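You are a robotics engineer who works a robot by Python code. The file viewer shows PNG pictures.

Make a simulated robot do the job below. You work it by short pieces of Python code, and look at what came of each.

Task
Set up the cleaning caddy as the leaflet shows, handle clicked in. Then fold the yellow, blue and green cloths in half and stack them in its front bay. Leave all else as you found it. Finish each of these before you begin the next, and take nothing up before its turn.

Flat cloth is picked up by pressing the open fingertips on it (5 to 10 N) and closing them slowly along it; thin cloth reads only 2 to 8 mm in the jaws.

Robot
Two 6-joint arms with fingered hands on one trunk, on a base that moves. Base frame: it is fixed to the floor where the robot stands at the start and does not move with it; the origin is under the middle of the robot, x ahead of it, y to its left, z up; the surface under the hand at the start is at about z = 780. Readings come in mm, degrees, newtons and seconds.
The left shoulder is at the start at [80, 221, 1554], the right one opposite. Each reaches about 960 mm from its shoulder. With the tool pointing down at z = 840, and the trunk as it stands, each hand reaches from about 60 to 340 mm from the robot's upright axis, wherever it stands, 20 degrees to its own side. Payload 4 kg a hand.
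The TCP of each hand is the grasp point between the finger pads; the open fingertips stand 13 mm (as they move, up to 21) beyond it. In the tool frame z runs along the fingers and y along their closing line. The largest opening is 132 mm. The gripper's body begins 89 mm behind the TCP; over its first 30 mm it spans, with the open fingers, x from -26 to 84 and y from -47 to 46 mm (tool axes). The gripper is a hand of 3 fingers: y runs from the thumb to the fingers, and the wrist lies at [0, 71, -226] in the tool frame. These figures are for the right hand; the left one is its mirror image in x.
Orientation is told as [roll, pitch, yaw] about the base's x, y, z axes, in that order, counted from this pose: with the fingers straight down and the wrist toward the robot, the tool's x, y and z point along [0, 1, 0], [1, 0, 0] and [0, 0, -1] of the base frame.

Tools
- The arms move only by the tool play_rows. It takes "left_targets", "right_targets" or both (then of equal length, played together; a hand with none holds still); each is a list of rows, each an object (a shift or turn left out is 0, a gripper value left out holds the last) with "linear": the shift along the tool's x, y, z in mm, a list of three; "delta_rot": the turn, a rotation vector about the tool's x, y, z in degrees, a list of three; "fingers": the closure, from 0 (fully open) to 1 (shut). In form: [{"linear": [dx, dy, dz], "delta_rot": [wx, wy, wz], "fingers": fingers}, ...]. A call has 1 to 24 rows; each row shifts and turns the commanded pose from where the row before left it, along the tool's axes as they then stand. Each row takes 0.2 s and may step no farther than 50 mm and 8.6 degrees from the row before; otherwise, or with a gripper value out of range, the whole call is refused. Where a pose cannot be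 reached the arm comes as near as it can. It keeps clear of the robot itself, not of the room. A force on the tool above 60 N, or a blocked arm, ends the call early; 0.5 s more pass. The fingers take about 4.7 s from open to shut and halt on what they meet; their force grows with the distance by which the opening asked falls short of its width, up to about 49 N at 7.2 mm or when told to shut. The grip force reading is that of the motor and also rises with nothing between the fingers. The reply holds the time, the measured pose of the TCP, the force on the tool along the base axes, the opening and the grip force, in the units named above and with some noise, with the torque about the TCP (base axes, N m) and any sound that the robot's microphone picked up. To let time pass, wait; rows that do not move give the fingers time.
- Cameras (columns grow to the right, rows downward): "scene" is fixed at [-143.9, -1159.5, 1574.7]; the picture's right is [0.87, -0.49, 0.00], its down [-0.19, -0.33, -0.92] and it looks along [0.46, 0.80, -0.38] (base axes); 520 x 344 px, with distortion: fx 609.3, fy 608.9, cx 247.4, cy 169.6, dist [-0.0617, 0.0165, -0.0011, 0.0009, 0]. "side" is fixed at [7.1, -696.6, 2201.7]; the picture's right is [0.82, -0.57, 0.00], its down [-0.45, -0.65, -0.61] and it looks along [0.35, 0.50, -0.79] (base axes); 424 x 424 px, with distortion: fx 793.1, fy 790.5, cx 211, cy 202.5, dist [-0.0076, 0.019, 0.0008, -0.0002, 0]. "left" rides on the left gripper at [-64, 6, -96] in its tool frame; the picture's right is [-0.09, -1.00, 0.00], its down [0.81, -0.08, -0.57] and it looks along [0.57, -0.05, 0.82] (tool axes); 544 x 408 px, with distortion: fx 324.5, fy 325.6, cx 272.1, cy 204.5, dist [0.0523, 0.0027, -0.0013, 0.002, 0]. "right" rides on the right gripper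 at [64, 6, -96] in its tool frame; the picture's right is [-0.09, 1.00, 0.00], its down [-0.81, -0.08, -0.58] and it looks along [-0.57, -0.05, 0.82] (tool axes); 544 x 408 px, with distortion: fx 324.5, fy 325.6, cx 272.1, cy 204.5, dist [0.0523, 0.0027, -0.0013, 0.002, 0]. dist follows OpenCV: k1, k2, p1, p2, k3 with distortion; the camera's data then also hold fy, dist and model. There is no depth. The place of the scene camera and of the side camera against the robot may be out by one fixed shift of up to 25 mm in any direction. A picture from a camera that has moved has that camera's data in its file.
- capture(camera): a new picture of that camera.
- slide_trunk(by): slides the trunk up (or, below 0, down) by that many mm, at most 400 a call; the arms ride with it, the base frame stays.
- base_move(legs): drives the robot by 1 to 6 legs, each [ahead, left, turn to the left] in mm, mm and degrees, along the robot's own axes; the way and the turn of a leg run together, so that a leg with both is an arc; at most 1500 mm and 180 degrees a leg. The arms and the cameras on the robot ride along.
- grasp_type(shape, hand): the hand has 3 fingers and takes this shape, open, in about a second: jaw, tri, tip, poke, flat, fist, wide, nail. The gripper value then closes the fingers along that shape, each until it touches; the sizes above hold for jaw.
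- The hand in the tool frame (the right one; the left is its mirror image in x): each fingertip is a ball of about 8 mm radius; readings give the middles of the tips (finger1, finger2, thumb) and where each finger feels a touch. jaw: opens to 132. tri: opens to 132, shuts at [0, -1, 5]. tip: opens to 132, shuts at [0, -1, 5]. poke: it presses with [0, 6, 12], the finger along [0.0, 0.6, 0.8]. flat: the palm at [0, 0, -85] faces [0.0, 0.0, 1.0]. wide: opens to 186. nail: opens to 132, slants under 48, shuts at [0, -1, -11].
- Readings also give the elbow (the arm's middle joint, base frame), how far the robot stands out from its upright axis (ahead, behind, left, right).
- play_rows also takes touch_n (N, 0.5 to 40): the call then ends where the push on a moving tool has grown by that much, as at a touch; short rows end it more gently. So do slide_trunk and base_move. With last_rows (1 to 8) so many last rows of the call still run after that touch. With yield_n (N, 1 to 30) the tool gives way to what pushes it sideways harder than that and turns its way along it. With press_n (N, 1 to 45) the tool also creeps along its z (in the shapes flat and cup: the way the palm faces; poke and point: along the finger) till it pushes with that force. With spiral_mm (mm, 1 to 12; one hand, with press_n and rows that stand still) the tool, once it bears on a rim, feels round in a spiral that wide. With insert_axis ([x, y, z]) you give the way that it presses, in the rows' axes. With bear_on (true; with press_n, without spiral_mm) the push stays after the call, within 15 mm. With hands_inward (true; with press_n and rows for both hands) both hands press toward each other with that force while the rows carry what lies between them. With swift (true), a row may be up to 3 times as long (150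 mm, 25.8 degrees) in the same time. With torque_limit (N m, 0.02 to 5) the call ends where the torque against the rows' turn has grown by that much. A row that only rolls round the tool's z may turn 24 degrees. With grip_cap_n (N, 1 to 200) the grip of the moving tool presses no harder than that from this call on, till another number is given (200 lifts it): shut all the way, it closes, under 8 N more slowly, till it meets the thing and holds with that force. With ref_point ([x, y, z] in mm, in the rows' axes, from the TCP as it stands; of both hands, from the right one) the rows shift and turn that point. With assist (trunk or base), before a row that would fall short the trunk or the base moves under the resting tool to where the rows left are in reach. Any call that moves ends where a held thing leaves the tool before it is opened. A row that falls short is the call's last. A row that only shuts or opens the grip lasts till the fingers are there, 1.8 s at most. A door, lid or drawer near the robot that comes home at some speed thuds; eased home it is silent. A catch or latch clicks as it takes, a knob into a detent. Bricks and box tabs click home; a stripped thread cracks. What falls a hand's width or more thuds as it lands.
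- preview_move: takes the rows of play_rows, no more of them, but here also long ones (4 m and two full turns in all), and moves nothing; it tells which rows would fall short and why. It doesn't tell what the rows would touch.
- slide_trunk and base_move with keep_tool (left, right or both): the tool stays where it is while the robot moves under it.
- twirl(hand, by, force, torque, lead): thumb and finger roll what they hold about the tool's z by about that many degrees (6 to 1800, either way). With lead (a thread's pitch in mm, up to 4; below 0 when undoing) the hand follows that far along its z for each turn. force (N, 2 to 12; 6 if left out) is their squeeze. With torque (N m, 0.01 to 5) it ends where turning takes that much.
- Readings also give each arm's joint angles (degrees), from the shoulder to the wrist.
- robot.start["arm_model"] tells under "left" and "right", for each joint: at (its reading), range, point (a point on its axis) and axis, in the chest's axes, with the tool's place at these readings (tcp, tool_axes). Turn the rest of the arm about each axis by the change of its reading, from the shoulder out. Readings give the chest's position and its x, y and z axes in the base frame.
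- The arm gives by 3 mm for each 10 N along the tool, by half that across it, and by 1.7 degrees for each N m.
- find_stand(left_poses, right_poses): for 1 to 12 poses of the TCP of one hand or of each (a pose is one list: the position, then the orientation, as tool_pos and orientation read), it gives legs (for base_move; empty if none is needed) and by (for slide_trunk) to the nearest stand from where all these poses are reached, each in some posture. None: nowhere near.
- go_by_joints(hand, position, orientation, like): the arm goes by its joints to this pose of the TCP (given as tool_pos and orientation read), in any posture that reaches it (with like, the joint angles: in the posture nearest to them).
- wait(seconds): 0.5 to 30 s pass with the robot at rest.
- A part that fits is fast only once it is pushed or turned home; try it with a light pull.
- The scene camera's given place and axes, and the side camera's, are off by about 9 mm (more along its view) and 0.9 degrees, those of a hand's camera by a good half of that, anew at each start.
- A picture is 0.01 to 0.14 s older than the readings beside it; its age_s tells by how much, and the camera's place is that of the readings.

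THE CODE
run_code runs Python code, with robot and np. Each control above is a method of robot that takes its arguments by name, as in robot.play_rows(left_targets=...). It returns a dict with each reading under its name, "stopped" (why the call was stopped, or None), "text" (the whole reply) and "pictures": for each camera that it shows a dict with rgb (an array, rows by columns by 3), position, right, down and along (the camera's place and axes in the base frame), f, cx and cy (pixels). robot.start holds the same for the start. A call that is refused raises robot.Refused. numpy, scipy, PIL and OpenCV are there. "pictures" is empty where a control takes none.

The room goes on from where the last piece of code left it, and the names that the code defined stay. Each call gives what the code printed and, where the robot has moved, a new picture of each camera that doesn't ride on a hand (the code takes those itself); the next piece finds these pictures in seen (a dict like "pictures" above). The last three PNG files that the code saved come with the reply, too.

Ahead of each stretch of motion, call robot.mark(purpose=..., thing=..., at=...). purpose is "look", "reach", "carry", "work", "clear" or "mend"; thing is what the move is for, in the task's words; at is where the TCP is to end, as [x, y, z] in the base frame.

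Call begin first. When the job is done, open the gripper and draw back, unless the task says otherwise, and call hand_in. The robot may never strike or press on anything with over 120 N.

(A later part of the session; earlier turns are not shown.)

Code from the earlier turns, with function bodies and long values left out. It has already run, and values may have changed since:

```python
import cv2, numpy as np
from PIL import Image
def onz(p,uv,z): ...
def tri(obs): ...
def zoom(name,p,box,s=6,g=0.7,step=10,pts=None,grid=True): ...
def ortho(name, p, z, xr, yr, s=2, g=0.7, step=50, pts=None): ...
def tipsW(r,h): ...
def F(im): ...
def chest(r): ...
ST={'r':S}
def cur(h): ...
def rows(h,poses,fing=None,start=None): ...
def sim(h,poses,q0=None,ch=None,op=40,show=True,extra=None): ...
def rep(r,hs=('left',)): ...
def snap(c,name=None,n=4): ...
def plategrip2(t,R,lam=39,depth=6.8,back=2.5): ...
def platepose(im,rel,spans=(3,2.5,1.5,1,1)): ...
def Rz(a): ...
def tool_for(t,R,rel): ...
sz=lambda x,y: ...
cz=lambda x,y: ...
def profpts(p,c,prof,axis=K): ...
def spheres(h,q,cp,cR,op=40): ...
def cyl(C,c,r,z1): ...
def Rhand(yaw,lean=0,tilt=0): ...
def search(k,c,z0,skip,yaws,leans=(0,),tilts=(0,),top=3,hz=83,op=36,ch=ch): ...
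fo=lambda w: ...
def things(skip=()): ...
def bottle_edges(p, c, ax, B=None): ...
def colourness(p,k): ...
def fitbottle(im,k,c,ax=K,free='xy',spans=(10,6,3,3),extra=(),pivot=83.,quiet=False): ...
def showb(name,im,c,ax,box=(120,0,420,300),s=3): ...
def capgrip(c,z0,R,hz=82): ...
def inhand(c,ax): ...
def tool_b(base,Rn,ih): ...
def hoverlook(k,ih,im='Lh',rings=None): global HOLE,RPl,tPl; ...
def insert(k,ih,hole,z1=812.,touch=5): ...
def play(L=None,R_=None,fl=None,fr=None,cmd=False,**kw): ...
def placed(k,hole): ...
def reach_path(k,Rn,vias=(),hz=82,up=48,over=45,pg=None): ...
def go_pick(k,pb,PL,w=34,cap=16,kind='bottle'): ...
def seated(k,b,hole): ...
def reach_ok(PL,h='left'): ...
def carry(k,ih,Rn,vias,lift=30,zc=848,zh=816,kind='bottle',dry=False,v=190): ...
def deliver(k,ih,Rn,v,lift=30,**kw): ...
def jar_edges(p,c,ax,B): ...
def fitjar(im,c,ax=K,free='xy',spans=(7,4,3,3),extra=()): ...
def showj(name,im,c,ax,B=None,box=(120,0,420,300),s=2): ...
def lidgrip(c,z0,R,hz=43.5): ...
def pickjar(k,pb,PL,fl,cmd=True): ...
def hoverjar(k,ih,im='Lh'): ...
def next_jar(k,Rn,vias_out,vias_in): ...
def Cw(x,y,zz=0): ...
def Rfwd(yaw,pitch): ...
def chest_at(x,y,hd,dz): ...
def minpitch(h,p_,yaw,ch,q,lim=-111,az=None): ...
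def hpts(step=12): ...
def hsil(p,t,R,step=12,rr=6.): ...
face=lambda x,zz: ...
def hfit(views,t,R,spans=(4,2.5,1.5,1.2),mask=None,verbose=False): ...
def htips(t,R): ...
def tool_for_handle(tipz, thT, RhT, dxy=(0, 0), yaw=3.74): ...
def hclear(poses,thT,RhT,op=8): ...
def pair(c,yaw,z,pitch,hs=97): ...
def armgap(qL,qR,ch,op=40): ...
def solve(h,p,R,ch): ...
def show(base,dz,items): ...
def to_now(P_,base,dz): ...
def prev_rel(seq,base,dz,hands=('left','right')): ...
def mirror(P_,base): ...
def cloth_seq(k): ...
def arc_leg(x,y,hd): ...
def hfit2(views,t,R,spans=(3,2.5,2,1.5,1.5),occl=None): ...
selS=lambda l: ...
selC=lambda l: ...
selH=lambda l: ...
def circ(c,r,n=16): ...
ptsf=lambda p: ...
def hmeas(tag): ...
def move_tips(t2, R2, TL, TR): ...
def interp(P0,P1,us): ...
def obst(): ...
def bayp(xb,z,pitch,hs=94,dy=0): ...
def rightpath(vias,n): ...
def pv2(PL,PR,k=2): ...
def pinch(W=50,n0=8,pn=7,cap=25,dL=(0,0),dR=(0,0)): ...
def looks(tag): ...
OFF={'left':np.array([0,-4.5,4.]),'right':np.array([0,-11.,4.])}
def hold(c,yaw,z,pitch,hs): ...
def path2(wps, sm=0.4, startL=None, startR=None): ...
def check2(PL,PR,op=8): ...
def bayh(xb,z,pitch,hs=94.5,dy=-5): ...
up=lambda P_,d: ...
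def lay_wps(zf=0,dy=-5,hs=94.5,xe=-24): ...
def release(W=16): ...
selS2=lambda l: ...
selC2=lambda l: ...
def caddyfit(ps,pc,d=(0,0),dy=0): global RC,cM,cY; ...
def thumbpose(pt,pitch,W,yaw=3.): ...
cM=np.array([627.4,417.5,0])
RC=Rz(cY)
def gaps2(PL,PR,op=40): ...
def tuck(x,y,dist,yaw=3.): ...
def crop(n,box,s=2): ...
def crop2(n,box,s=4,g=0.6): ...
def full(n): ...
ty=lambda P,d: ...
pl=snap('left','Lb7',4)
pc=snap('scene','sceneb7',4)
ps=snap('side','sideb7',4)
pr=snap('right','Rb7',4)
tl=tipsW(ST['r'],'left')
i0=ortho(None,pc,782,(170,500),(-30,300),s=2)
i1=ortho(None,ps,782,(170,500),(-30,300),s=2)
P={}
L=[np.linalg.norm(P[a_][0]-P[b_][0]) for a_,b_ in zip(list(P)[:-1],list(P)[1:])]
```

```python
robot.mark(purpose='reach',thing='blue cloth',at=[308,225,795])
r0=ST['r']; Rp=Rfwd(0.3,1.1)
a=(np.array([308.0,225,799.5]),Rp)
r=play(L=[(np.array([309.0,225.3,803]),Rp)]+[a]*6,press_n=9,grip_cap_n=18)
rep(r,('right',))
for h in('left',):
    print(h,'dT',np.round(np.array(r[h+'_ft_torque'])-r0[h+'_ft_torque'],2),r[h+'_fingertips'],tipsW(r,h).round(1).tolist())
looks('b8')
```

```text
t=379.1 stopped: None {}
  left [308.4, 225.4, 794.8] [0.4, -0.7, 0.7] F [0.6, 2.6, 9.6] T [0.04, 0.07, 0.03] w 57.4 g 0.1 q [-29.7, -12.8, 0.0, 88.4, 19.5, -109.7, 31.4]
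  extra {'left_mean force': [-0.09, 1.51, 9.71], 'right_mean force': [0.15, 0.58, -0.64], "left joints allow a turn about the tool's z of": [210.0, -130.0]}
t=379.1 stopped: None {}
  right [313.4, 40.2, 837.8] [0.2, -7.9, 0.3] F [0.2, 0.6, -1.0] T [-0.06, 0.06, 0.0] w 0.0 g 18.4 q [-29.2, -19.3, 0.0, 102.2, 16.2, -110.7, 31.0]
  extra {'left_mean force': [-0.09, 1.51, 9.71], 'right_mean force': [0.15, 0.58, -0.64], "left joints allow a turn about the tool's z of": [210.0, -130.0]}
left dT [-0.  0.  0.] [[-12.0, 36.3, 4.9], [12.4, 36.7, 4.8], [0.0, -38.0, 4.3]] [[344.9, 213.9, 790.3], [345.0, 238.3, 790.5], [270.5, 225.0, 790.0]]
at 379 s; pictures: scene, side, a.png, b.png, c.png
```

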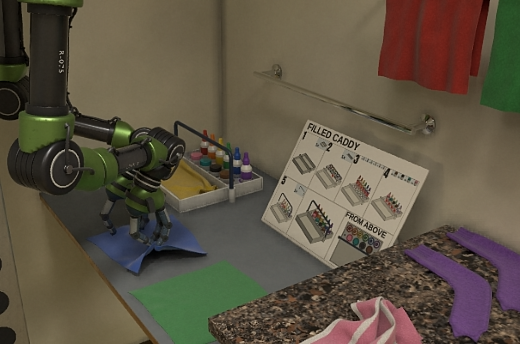

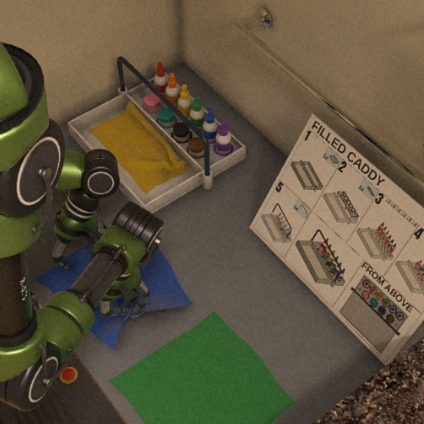

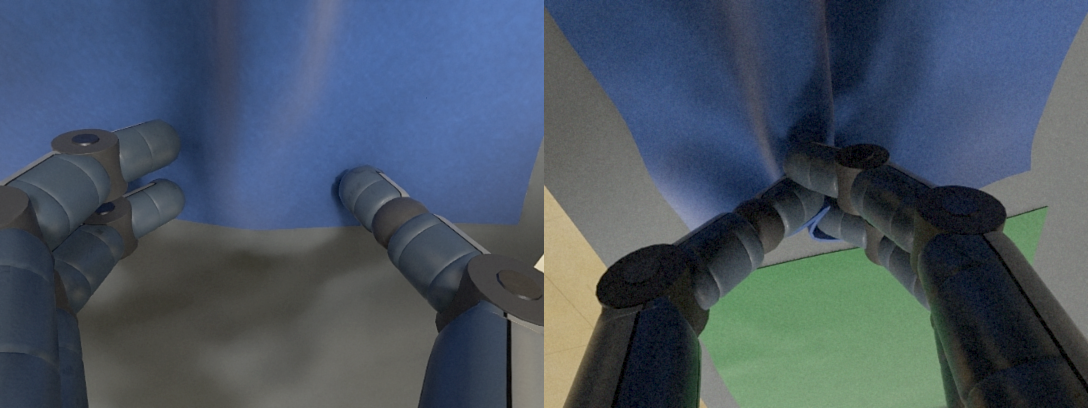

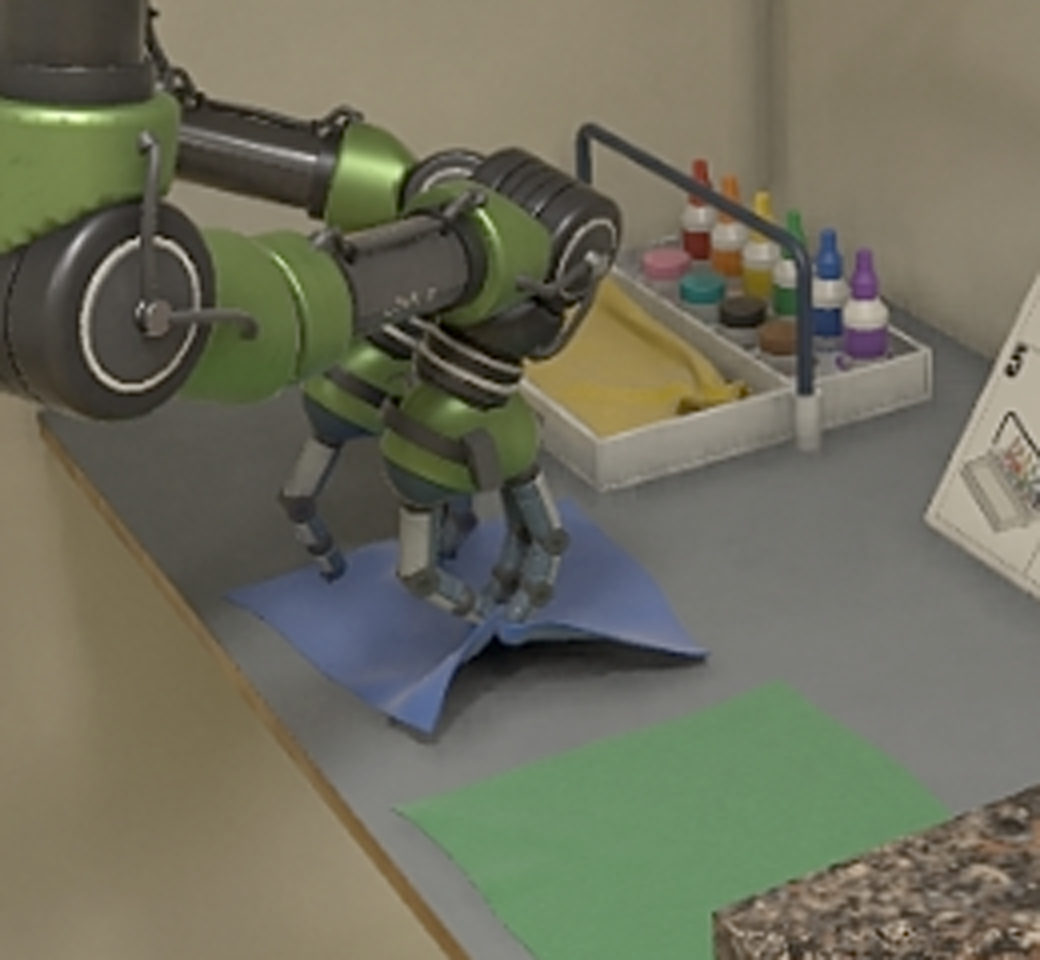

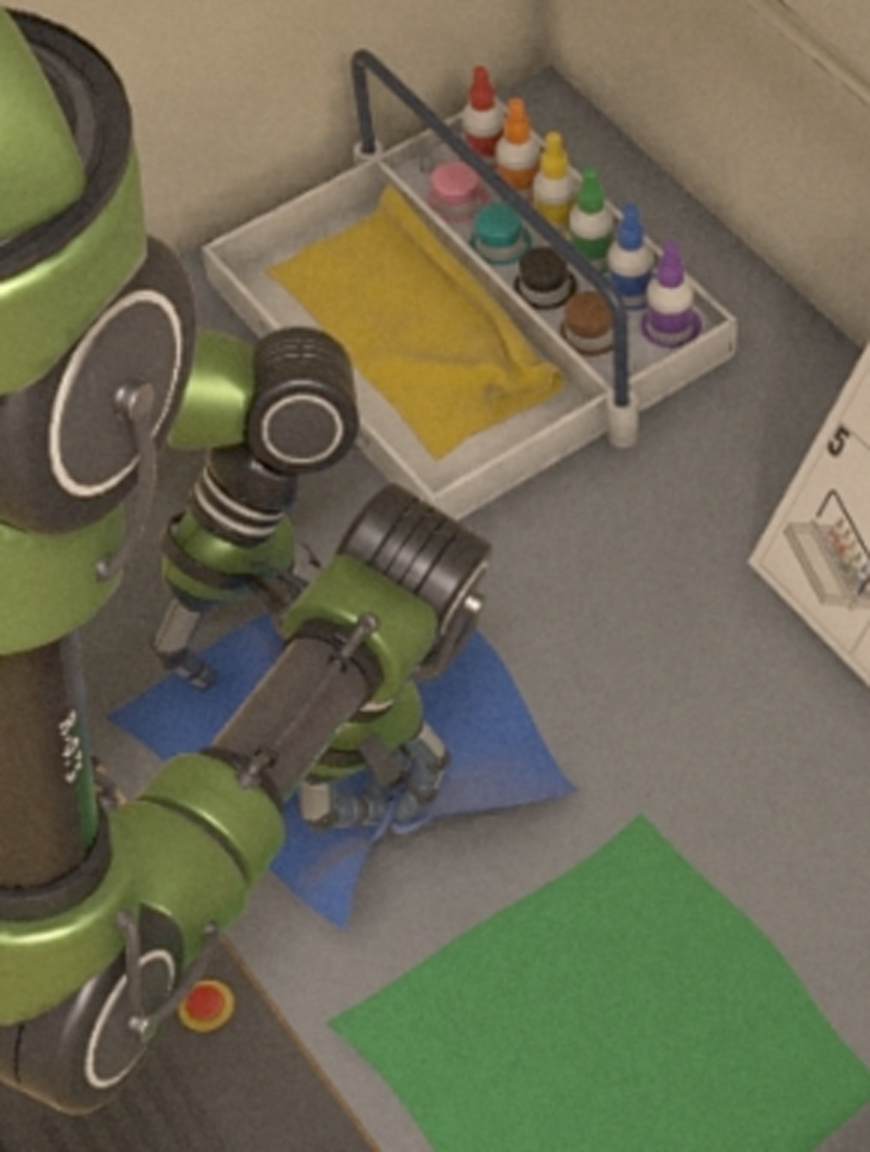

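```python
a=cur('left')
r=play(L=[a]*10,fl=1.0,press_n=8,grip_cap_n=18)
print(r['left_fingertips'],r['right_fingertips'])
print(tipsW(r,'left').round(1))
looks('b9')
```

```text
t=383.6 stopped: None {}
  left [309.1, 225.1, 792.0] [0.4, -1.0, 0.7] F [1.6, 2.2, 8.1] T [0.02, 0.05, 0.02] w 10.9 g 18.5 q [-29.8, -12.7, 0.0, 87.8, 19.4, -109.1, 31.3]
  extra {'left_mean force': [0.92, 0.89, 6.13], 'right_mean force': [0.07, 0.66, -0.56], "left joints allow a turn about the tool's z of": [210.0, -130.0]}
[[-11.7, 0.8, 1.7], [12.9, 1.6, 2.5], [-0.5, -12.6, 0.4]] [[12.2, -4.0, 3.2], [-12.0, 4.8, 3.9], [-0.3, -7.3, 1.8]]
[[310.1 213.4 790.2]
 [310.6 238.  789.6]
 [296.5 224.4 791.4]]
at 384 s; pictures: scene, side, a.png, b.png, c.png
```

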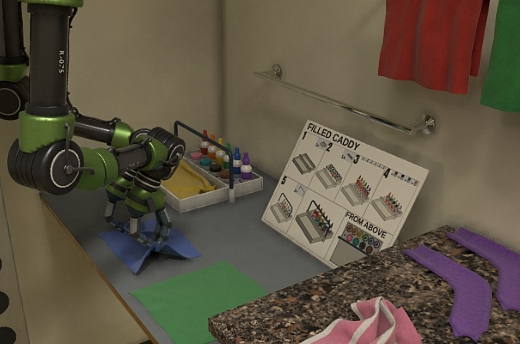

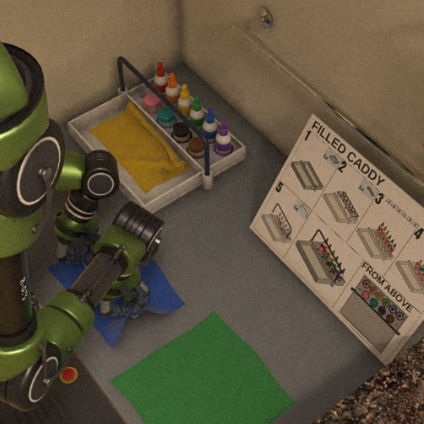

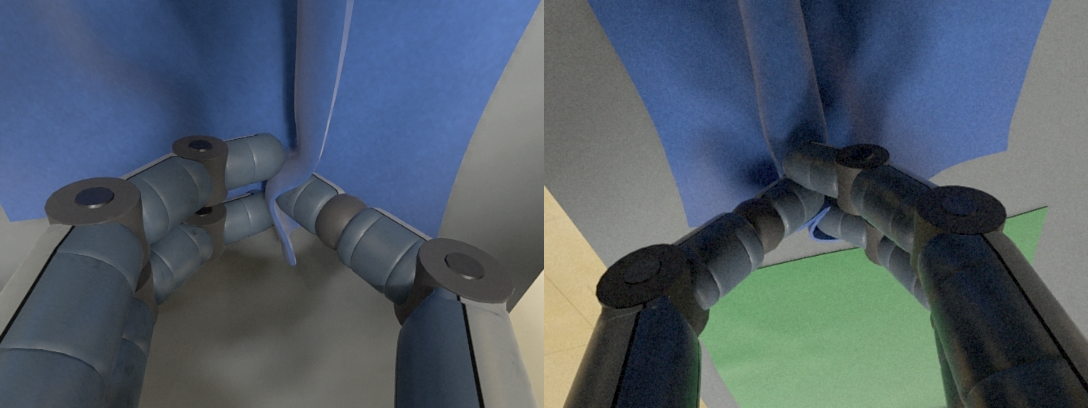

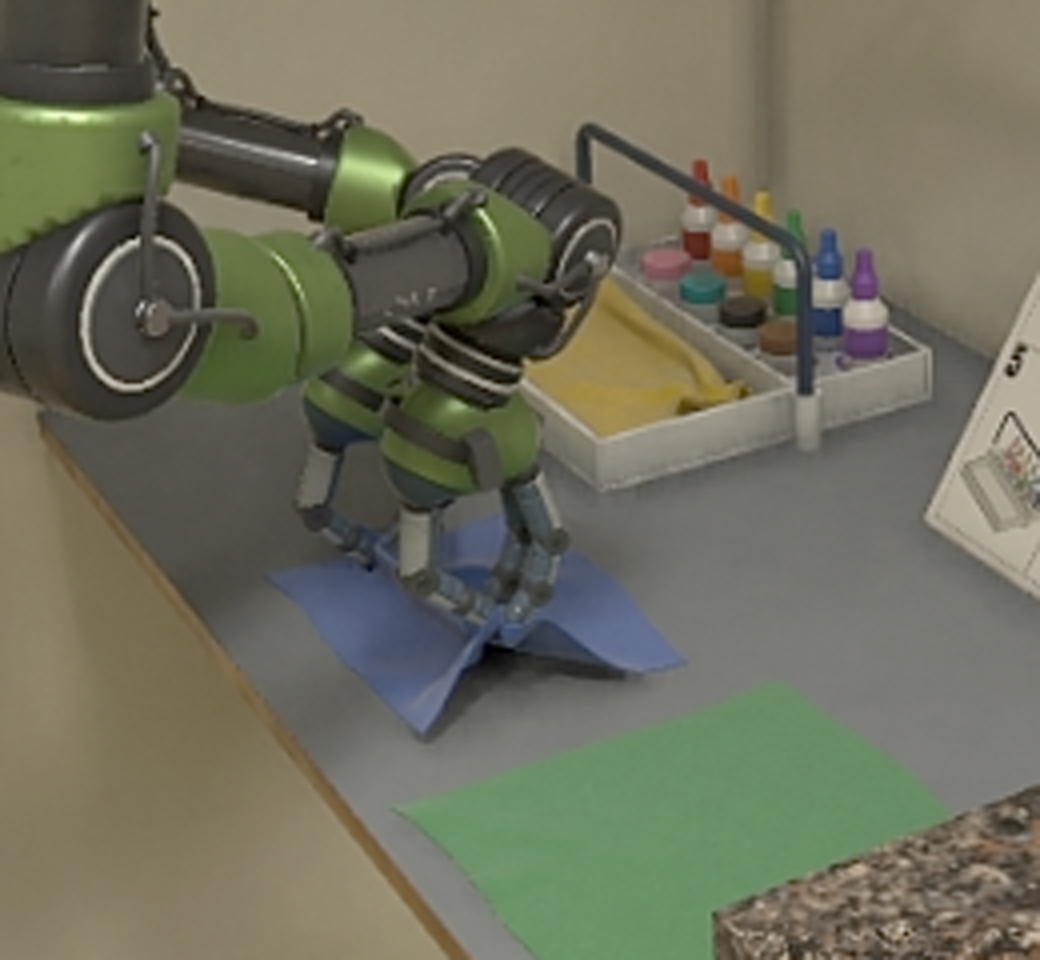

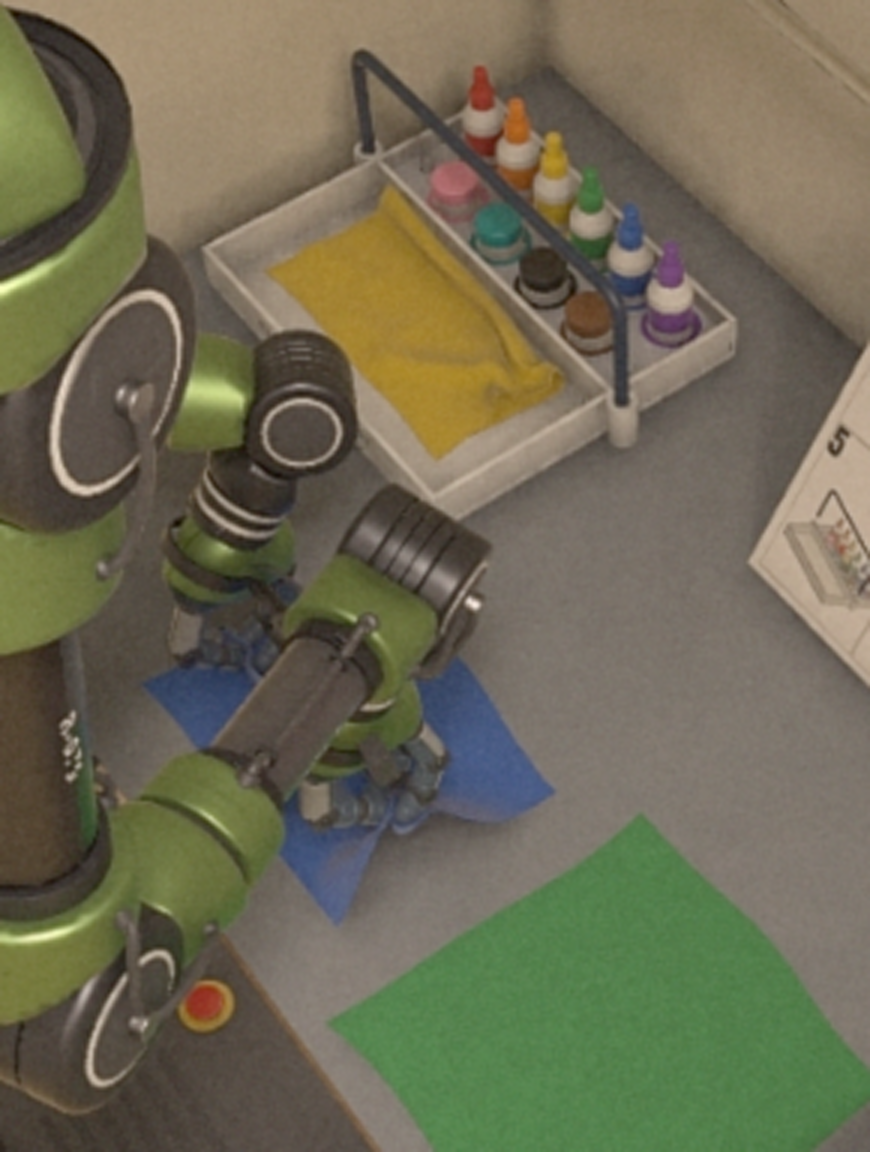

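```python
OFF['left']=np.array([0,-5.5,3.]); OFF['right']=np.array([0,-1.5,3.])
ps=F('sideb9'); pc=F('sceneb9')
box=[cM+RC@[x,y,0] for x in(-161,-3) for y in(-154,0,154)]
ortho('a.png',ps,790,(440,680),(230,600),s=3,step=25,pts=box)
for uv in [(270/3,272/3+40),(442/3,456/3+40),(565/3,380/3+40),(388/3,188/3+40)]:
    for z in(790,805):
        q=onz(ps,np.array(uv)-0.33,z); print(z,((q-cM)@RC).round(0)[:2],end=' ')
    print()
wps=[(hold((312,133),0.4,862,11,93),90),(hold((338,150),1,925,23,94),140),(hold((385,300),2.5,966,32,94.5),220),(bayh(-222,968,34,94.5,3),160)]
PL,PR=path2(wps,sm=0.5); print(len(PL)); check2(PL,PR); print(gaps2(PL,PR,op=8))
```

```text
790 [-126.  129.] 805 [-132.  116.] 
790 [-124. -110.] 805 [-130. -121.] 
790 [  -6. -107.] 805 [ -14. -117.] 
790 [  1. 150.] 805 [ -6. 137.] 
17
left 17 rows; ik err 0.2 end [  35.  -20.  124.   -3. -109.  -33.] min [ -32.  -30.   89.   -3. -112.  -33.] max [  35.  -13.  130.   19. -109.   36.] 
    [(36, 'lwall', 'wrist', 16), (92, 'table', 'palm', 0), (103, 'front', 'fing', 0), (103, 'sides', 'fing', 0)]
right 17 rows; ik err 0.1 end [ -62.   10.   93.    5. -106.   60.] min [ -62.  -23.   93.    5. -112.   31.] max [ -29.   10.  119.   16. -106.   60.] 
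    [(134, 'table', 'palm', 0), (143, 'front', 'fing', 15), (149, 'sides', 'fing', 13), (198, 'handle', 'fing', 16)]
preview: ["left hand would fall short: row 13, 14, 15, 16, 17 (row 13: the arm would meet the robot's body; short by 13.0 mm and 0.0 degrees; another posture of the arm reaches the last pose; with assist the robot looks for a place from which the rows are in reach)"]
[24, 20, 15, 10, 9, 9, 9, 10, 10, 11, 11, 11, 11, 11, 11, 11, 11]
at 384 s; pictures: scene, side, a.png
```

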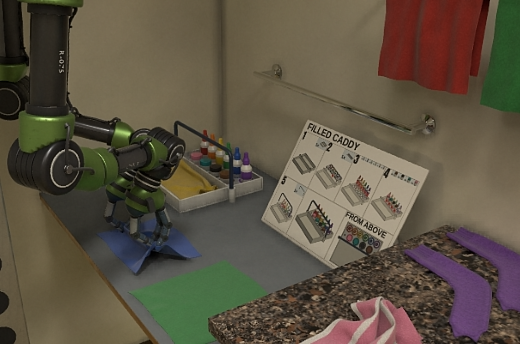

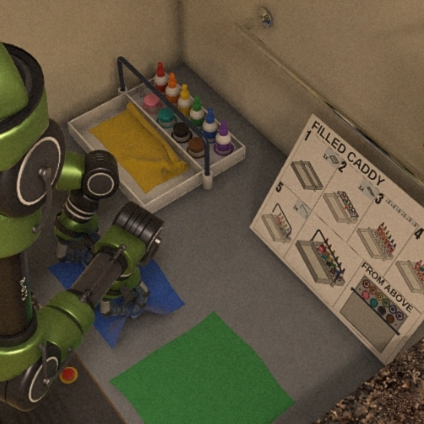

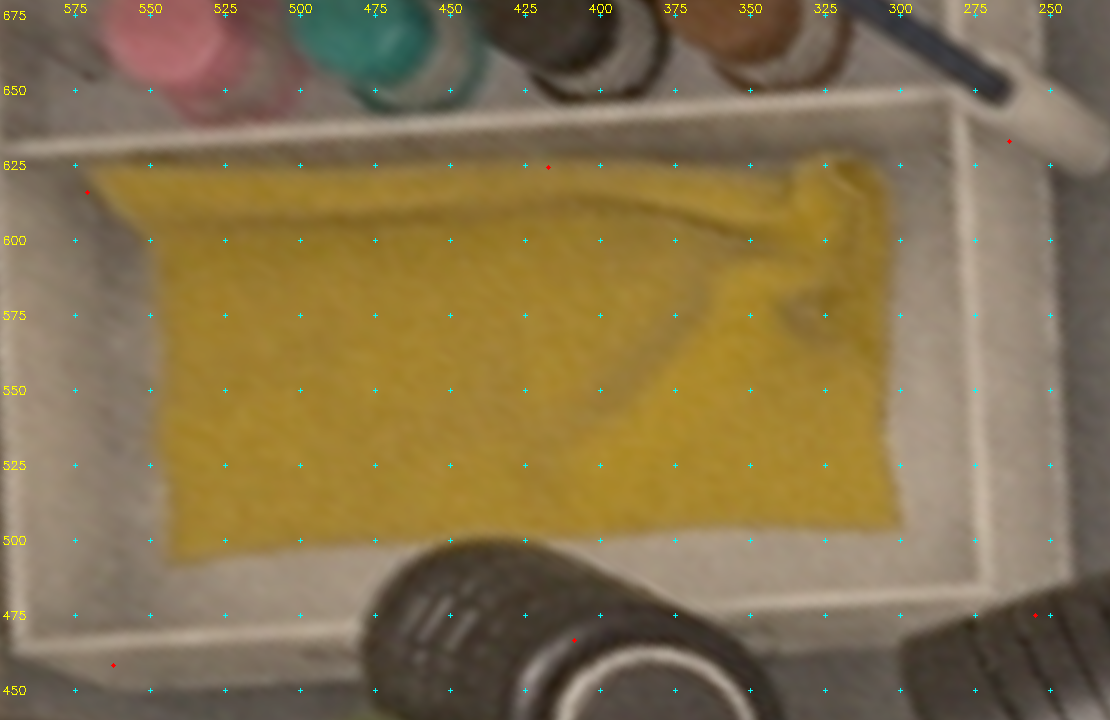

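```python
def okq(PL,PR):
    idx=sorted(set(list(range(len(PL)-1,-1,-1 if len(PL)<=24 else -2))))[-24:]
    t=robot.preview_move(left_targets=rows('left',[PL[i] for i in idx]),right_targets=rows('right',[PR[i] for i in idx]))['text']
    return [l[:150] for l in t.split('\n') if 'fall short' in l]
for (xb,z,p,dy,x3,z3,p3) in [(-215,968,32,5,395,955,29),(-205,965,31,5,400,950,28),(-200,960,30,5,400,945,27),(-190,965,31,5,410,950,28),(-215,950,29,5,395,940,26)]:
    wps=[(hold((312,133),0.4,862,11,93.5),90),(hold((345,150),1,920,21,94),140),(hold((x3,290),2.5,z3,p3,94.5),220),(bayh(xb,z,p,94.5,dy),160)]
    PL,PR=path2(wps,sm=0.5); print(xb,z,p,len(PL),okq(PL,PR)); sim('left',PL,op=8,extra=obst())
```

```text
-215 968 32 17 ["left hand would fall short: row 14, 15, 16, 17 (row 14: the arm would meet the robot's body; short by 31.0 mm and 1.0 degrees; another posture of the "]
left 17 rows; ik err 0.2 end [  33.  -18.  123.   -4. -112.  -32.] min [ -32.  -27.   89.   -4. -113.  -32.] max [  33.  -13.  126.   19. -109.   35.] 
    [(34, 'lwall', 'wrist', 16), (92, 'table', 'palm', 0), (103, 'front', 'fing', 0), (103, 'sides', 'fing', 0)]
-205 965 31 17 []
left 17 rows; ik err 0.2 end [  32.  -16.  121.   -5. -113.  -30.] min [ -32.  -26.   89.   -5. -113.  -30.] max [  32.  -13.  125.   19. -109.   35.] 
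    [(34, 'lwall', 'wrist', 16), (92, 'table', 'palm', 0), (103, 'front', 'fing', 0), (103, 'sides', 'fing', 0)]
-200 960 30 17 []
left 17 rows; ik err 0.2 end [  31.  -15.  119.   -5. -113.  -30.] min [ -32.  -25.   89.   -5. -113.  -30.] max [  31.  -13.  124.   19. -109.   35.] 
    [(34, 'lwall', 'wrist', 16), (92, 'table', 'palm', 0), (103, 'front', 'fing', 0), (103, 'sides', 'fing', 0)]
-190 965 31 17 []
left 17 rows; ik err 0.3 end [  30.  -14.  119.   -4. -113.  -29.] min [ -32.  -25.   89.   -4. -113.  -29.] max [  30.  -13.  124.   19. -109.   35.] 
    [(33, 'lwall', 'wrist', 16), (92, 'table', 'palm', 0), (103, 'front', 'fing', 0), (103, 'sides', 'fing', 0)]
-215 950 29 17 []
left 17 rows; ik err 0.2 end [  32.  -17.  119.   -6. -112.  -31.] min [ -32.  -25.   89.   -6. -114.  -31.] max [  32.  -13.  123.   19. -109.   35.] 
    [(34, 'lwall', 'wrist', 16), (92, 'table', 'palm', 0), (103, 'front', 'fing', 0), (103, 'sides', 'fing', 0)]
at 384 s; pictures: scene, side
```

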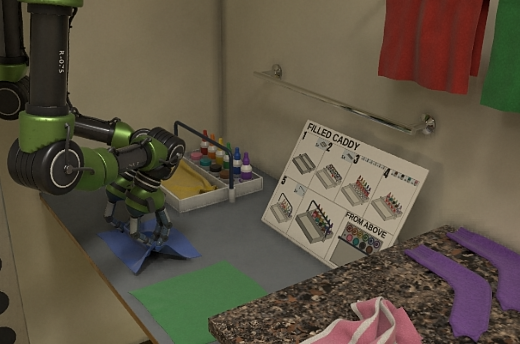

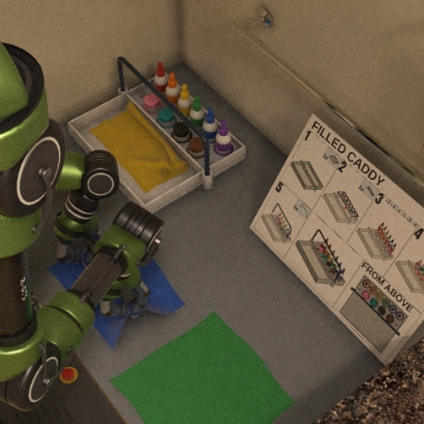

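```python
wps=[(hold((311,133),0.4,862,11,93.5),75),(hold((345,150),1,920,21,94.5),110),(hold((400,290),2.5,949,28,95),190),(bayh(-205,962,31,95,5),150)]
PL,PR=path2(wps,sm=0.5); print(len(PL),okq(PL,PR))
if not okq(PL,PR):
    robot.mark(purpose='carry',thing='blue cloth',at=PL[-1][0].round(0).tolist())
    r=play(L=PL,R_=PR)
    print(r['left_fingertips'],r['right_fingertips'])
    looks('b10')
```

```text
19 []
t=388.8 stopped: None {}
  left [420.4, 506.0, 964.0] [0.1, -30.8, 3.3] F [0.1, -1.1, -1.3] T [0.05, -0.04, -0.05] w 6.8 g 17.7 q [31.6, -17.0, 0.0, 121.1, -4.8, -112.0, -29.8]
  right [427.6, 316.5, 964.9] [-0.3, -31.1, 3.4] F [-0.4, 1.0, -0.2] T [-0.03, -0.05, -0.02] w 0.0 g 18.3 q [-59.3, 12.1, 0.0, 90.2, 7.6, -107.3, 58.2]
  extra {"left joints allow a turn about the tool's z of": [40.0, -10.0], "right joints allow a turn about the tool's z of": [110.0, -20.0]}
[[-12.0, 0.4, 3.5], [12.2, 0.7, 3.5], [0.3, -13.0, 0.4]] [[12.2, -4.0, 3.2], [-12.0, 4.8, 3.9], [-0.3, -7.3, 1.8]]
at 389 s; pictures: scene, side, a.png, b.png, c.png
```

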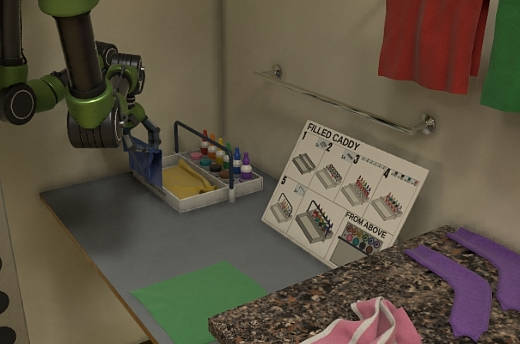

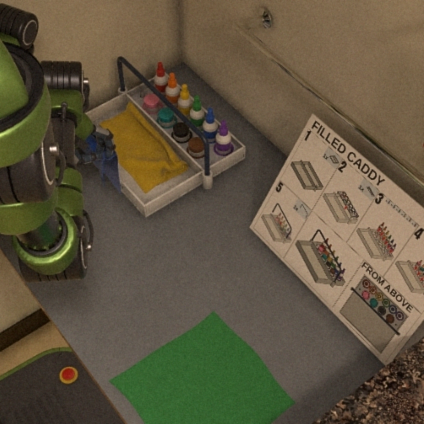

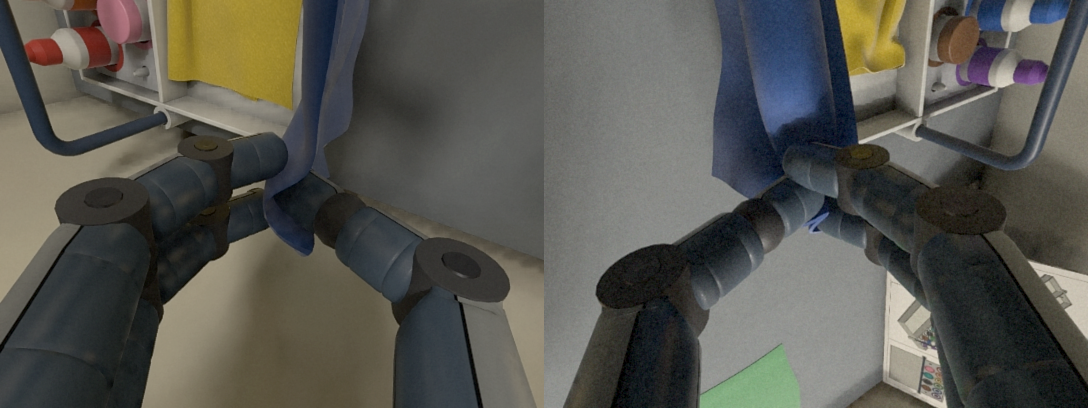

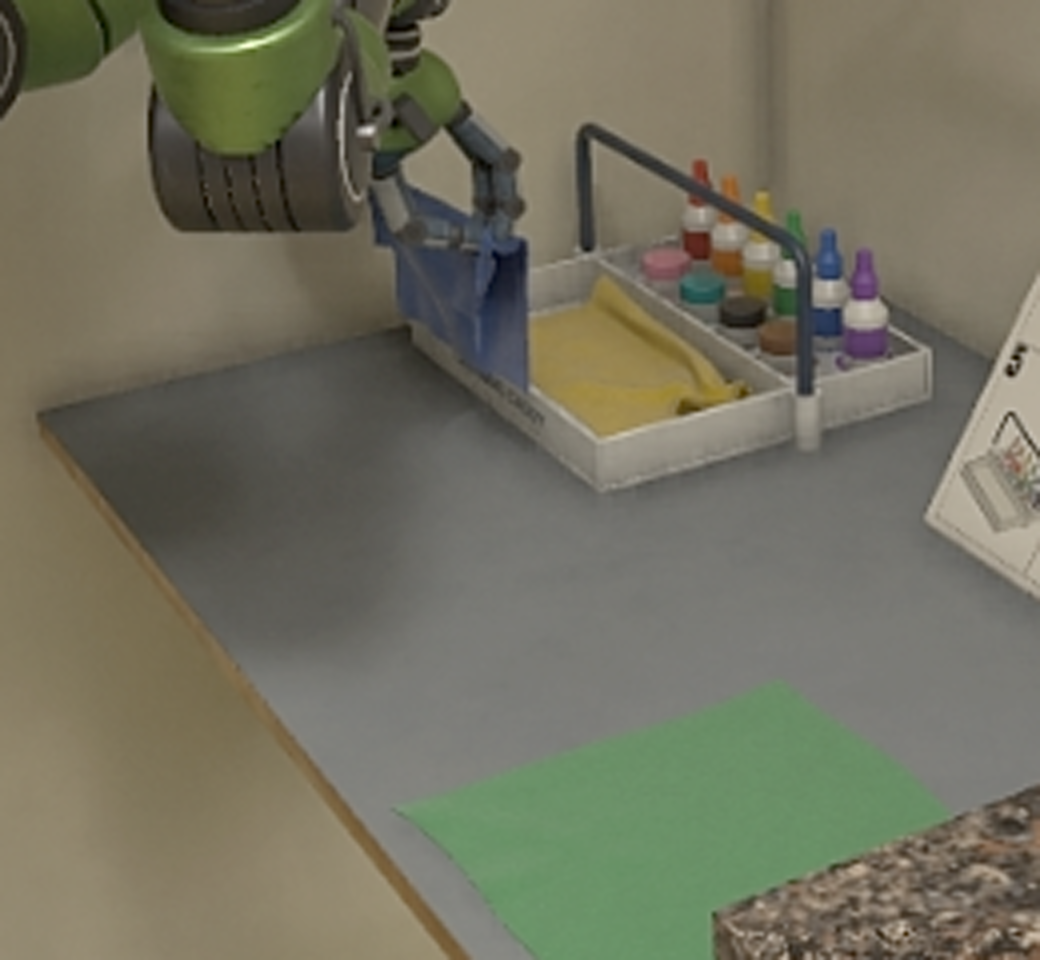

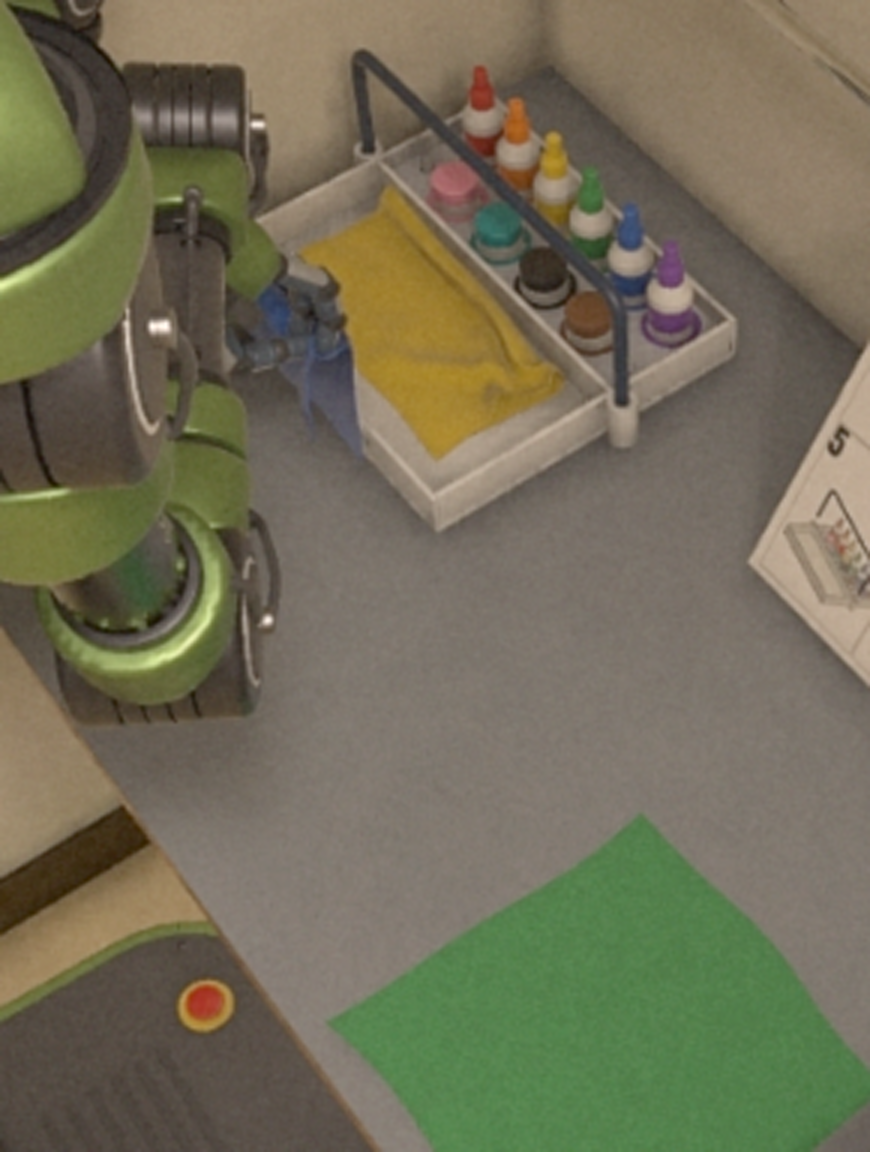

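```python
pc=snap('scene','sceneb10',4); ps=snap('side','sideb10',4); pl=F('Lb10'); pr=F('Rb10')
for nm,a_,b_ in [('far',(161.6,187.6),(120.3,191.3)),('near',(150.2,182.6),(103.7,184.7))]:
    X,e=tri([(pc,np.array(a_)),(ps,np.array(b_))]); print(nm,((X-cM)@RC).round(1),e)
zoom('a.png',pc,(110,120,200,215),s=10); zoom('b.png',ps,(65,115,155,215),s=10)
print(((pl['position']-cM)@RC).round(0),((pr['position']-cM)@RC).round(0))
```

```text
far [-193.3 -115.2  849.9] [0.3, 0.39]
near [-214.2  -84.7  859.1] [0.04, 0.05]
[-249.   38. 1048.] [-250.  -25. 1048.]
at 389 s; pictures: a.png, b.png
```

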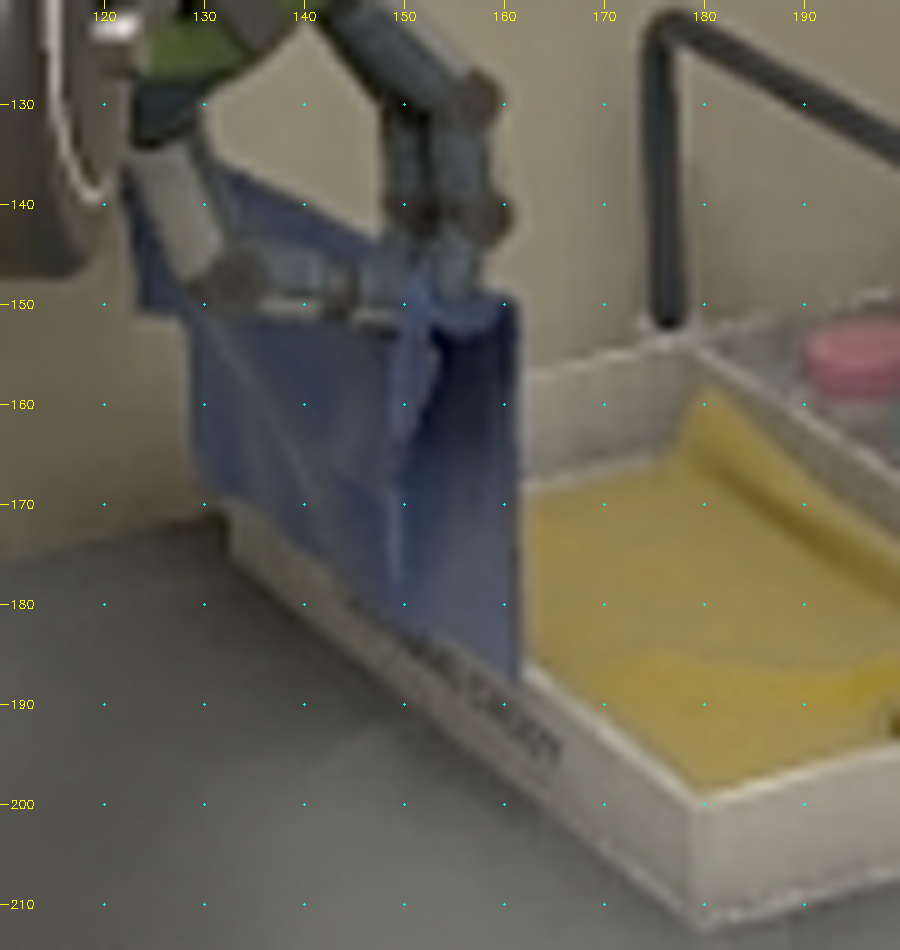

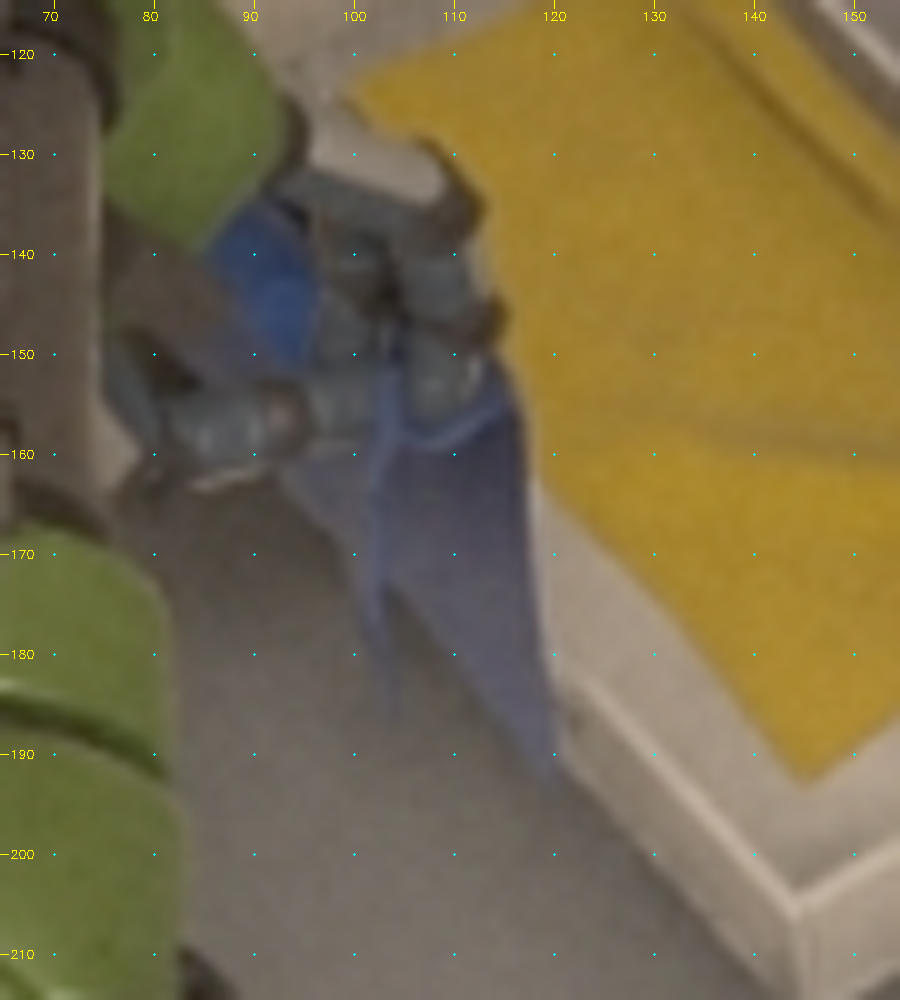

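```python
def lay2(dy=6,hs=95,xe=-52,ze=815,pe=31):
    return [(bayh(-160,888,33,hs,dy),80),(bayh(-108,858,33,hs,dy),70),(bayh(-76,830+(ze-815)*0.6,(33+pe)/2,hs,dy),55),(bayh(xe,ze,pe,hs,dy),40)]
def rel2(dy=6,hs=95,xe=-52,ze=815,pe=31):
    return [(bayh(xe+4,ze+8,pe,hs,dy),20),(bayh(xe+16,ze+32,pe+1,hs,dy),45),(bayh(xe+4,ze+52,pe+3,hs,dy),70),(bayh(-110,890,35,hs,dy),110)]
for DT in(-70,-80):
  for pe in(31,26):
    sL=(cur('left')[0]+[0,0,DT],cur('left')[1]); sR=(cur('right')[0]+[0,0,DT],cur('right')[1])
    PL,PR=path2(lay2(pe=pe)+rel2(pe=pe),sm=0.3,startL=sL,startR=sR)
    print(DT,pe,len(PL),okq(up(PL,DT),up(PR,DT)))
ch=chest(ST['r']); chL=(ch[0]+[0,0,DT],ch[1])
for h,P_ in(('left',PL),('right',PR)): sim(h,P_,ch=chL,op=16,extra=obst())
```

```text
-70 31 26 []
-70 26 27 []
-80 31 26 []
-80 26 27 []
left 27 rows; ik err 0.3 end [  26.   -5.  111.   -2. -111.  -23.] min [  20.  -16.   86.   -5. -112.  -29.] max [  31.    9.  120.   -2. -107.  -18.] 
    [(0, 'handle', 'fing', 21), (16, 'rear', 'fing', 17), (22, 'front', 'fing', 11), (29, 'lwall', 'wrist', 14)]
right 27 rows; ik err 0.3 end [ -52.   20.   79.    4. -103.   49.] min [ -59.   13.   44.    4. -107.   41.] max [-44.  36.  89.   9. -90.  57.] 
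    [(3, 'handle', 'fing', 21), (19, 'front', 'fing', 11), (19, 'rear', 'fing', 17), (44, 'sides', 'fing', 13)]
at 389 s; pictures: scene, side
```

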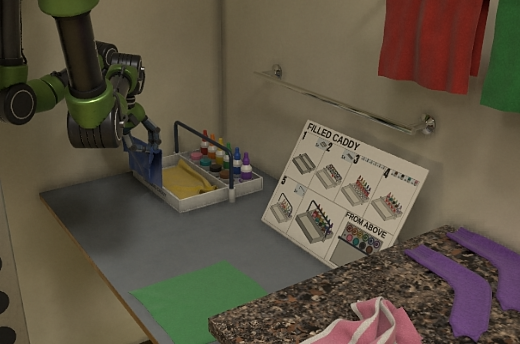

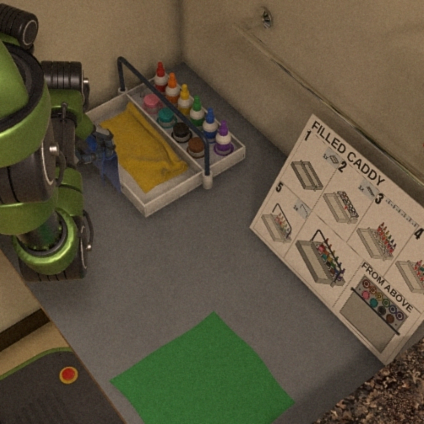

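```python
e=bayh(-52,815,31,95,6)
robot.mark(purpose='carry',thing='blue cloth',at=e[0][0].round(0).tolist())
r=rep(robot.slide_trunk(by=-70),('left','right'))
PL,PR=path2(lay2(),sm=0.4); print(len(PL))
if not r['stopped'] and check2(PL,PR):
    robot.mark(purpose='work',thing='blue cloth',at=e[0][0].round(0).tolist())
    r=play(L=PL,R_=PR)
    print(r['left_fingertips'],r['right_fingertips'])
looks('b11')
```

```text
t=390.9 stopped: None {}
  left [419.3, 506.1, 894.3] [0.1, -30.8, 3.3] F [-0.1, -0.5, -0.4] T [-0.05, 0.01, -0.05] w 6.8 g 18.2 q [31.7, -17.1, 0.0, 121.2, -4.8, -112.0, -30.0]
  right [427.1, 316.4, 895.9] [-0.4, -31.2, 3.4] F [-0.3, 0.7, 0.2] T [0.01, 0.0, 0.0] w 0.0 g 18.0 q [-59.4, 12.1, 0.0, 90.4, 7.5, -107.4, 58.3]
17
left 17 rows; ik err 0.3 end [  22.    5.   87.   -3. -100.  -19.] min [  22.  -16.   87.   -5. -112.  -30.] max [  31.    5.  120.   -3. -100.  -19.] 
    [(21, 'front', 'fing', 11), (22, 'rear', 'fing', 16), (29, 'lwall', 'wrist', 15), (32, 'sides', 'fing', 14)]
right 17 rows; ik err 0.3 end [-46.  33.  46.   6. -85.  42.] min [ -59.   13.   46.    5. -107.   42.] max [-46.  33.  89.   7. -85.  58.] 
    [(17, 'front', 'fing', 11), (25, 'rear', 'fing', 16), (43, 'handle', 'fing', 14), (43, 'sides', 'fing', 15)]
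preview: ['every row is in reach']
t=395.2 stopped: None {}
  left [574.2, 514.9, 820.6] [0.1, -31.4, 2.9] F [-0.4, -0.9, -0.4] T [0.01, -0.02, -0.07] w 6.8 g 18.3 q [21.4, 4.0, 0.0, 88.2, -2.9, -100.2, -18.9]
  right [579.5, 326.0, 817.5] [0.3, -30.7, 3.1] F [-1.0, 0.8, 0.3] T [-0.03, -0.07, -0.02] w 0.0 g 17.6 q [-46.0, 31.3, 0.0, 48.4, 6.5, -86.3, 42.2]
  extra {"left joints allow a turn about the tool's z of": [140.0, -190.0], "right joints allow a turn about the tool's z of": [110.0, -220.0]}
[[-12.0, 0.4, 3.5], [12.2, 0.7, 3.5], [0.3, -13.0, 0.4]] [[12.2, -4.0, 3.2], [-12.0, 4.8, 3.9], [-0.3, -7.3, 1.8]]
at 395 s; pictures: scene, side, a.png, b.png, c.png
```

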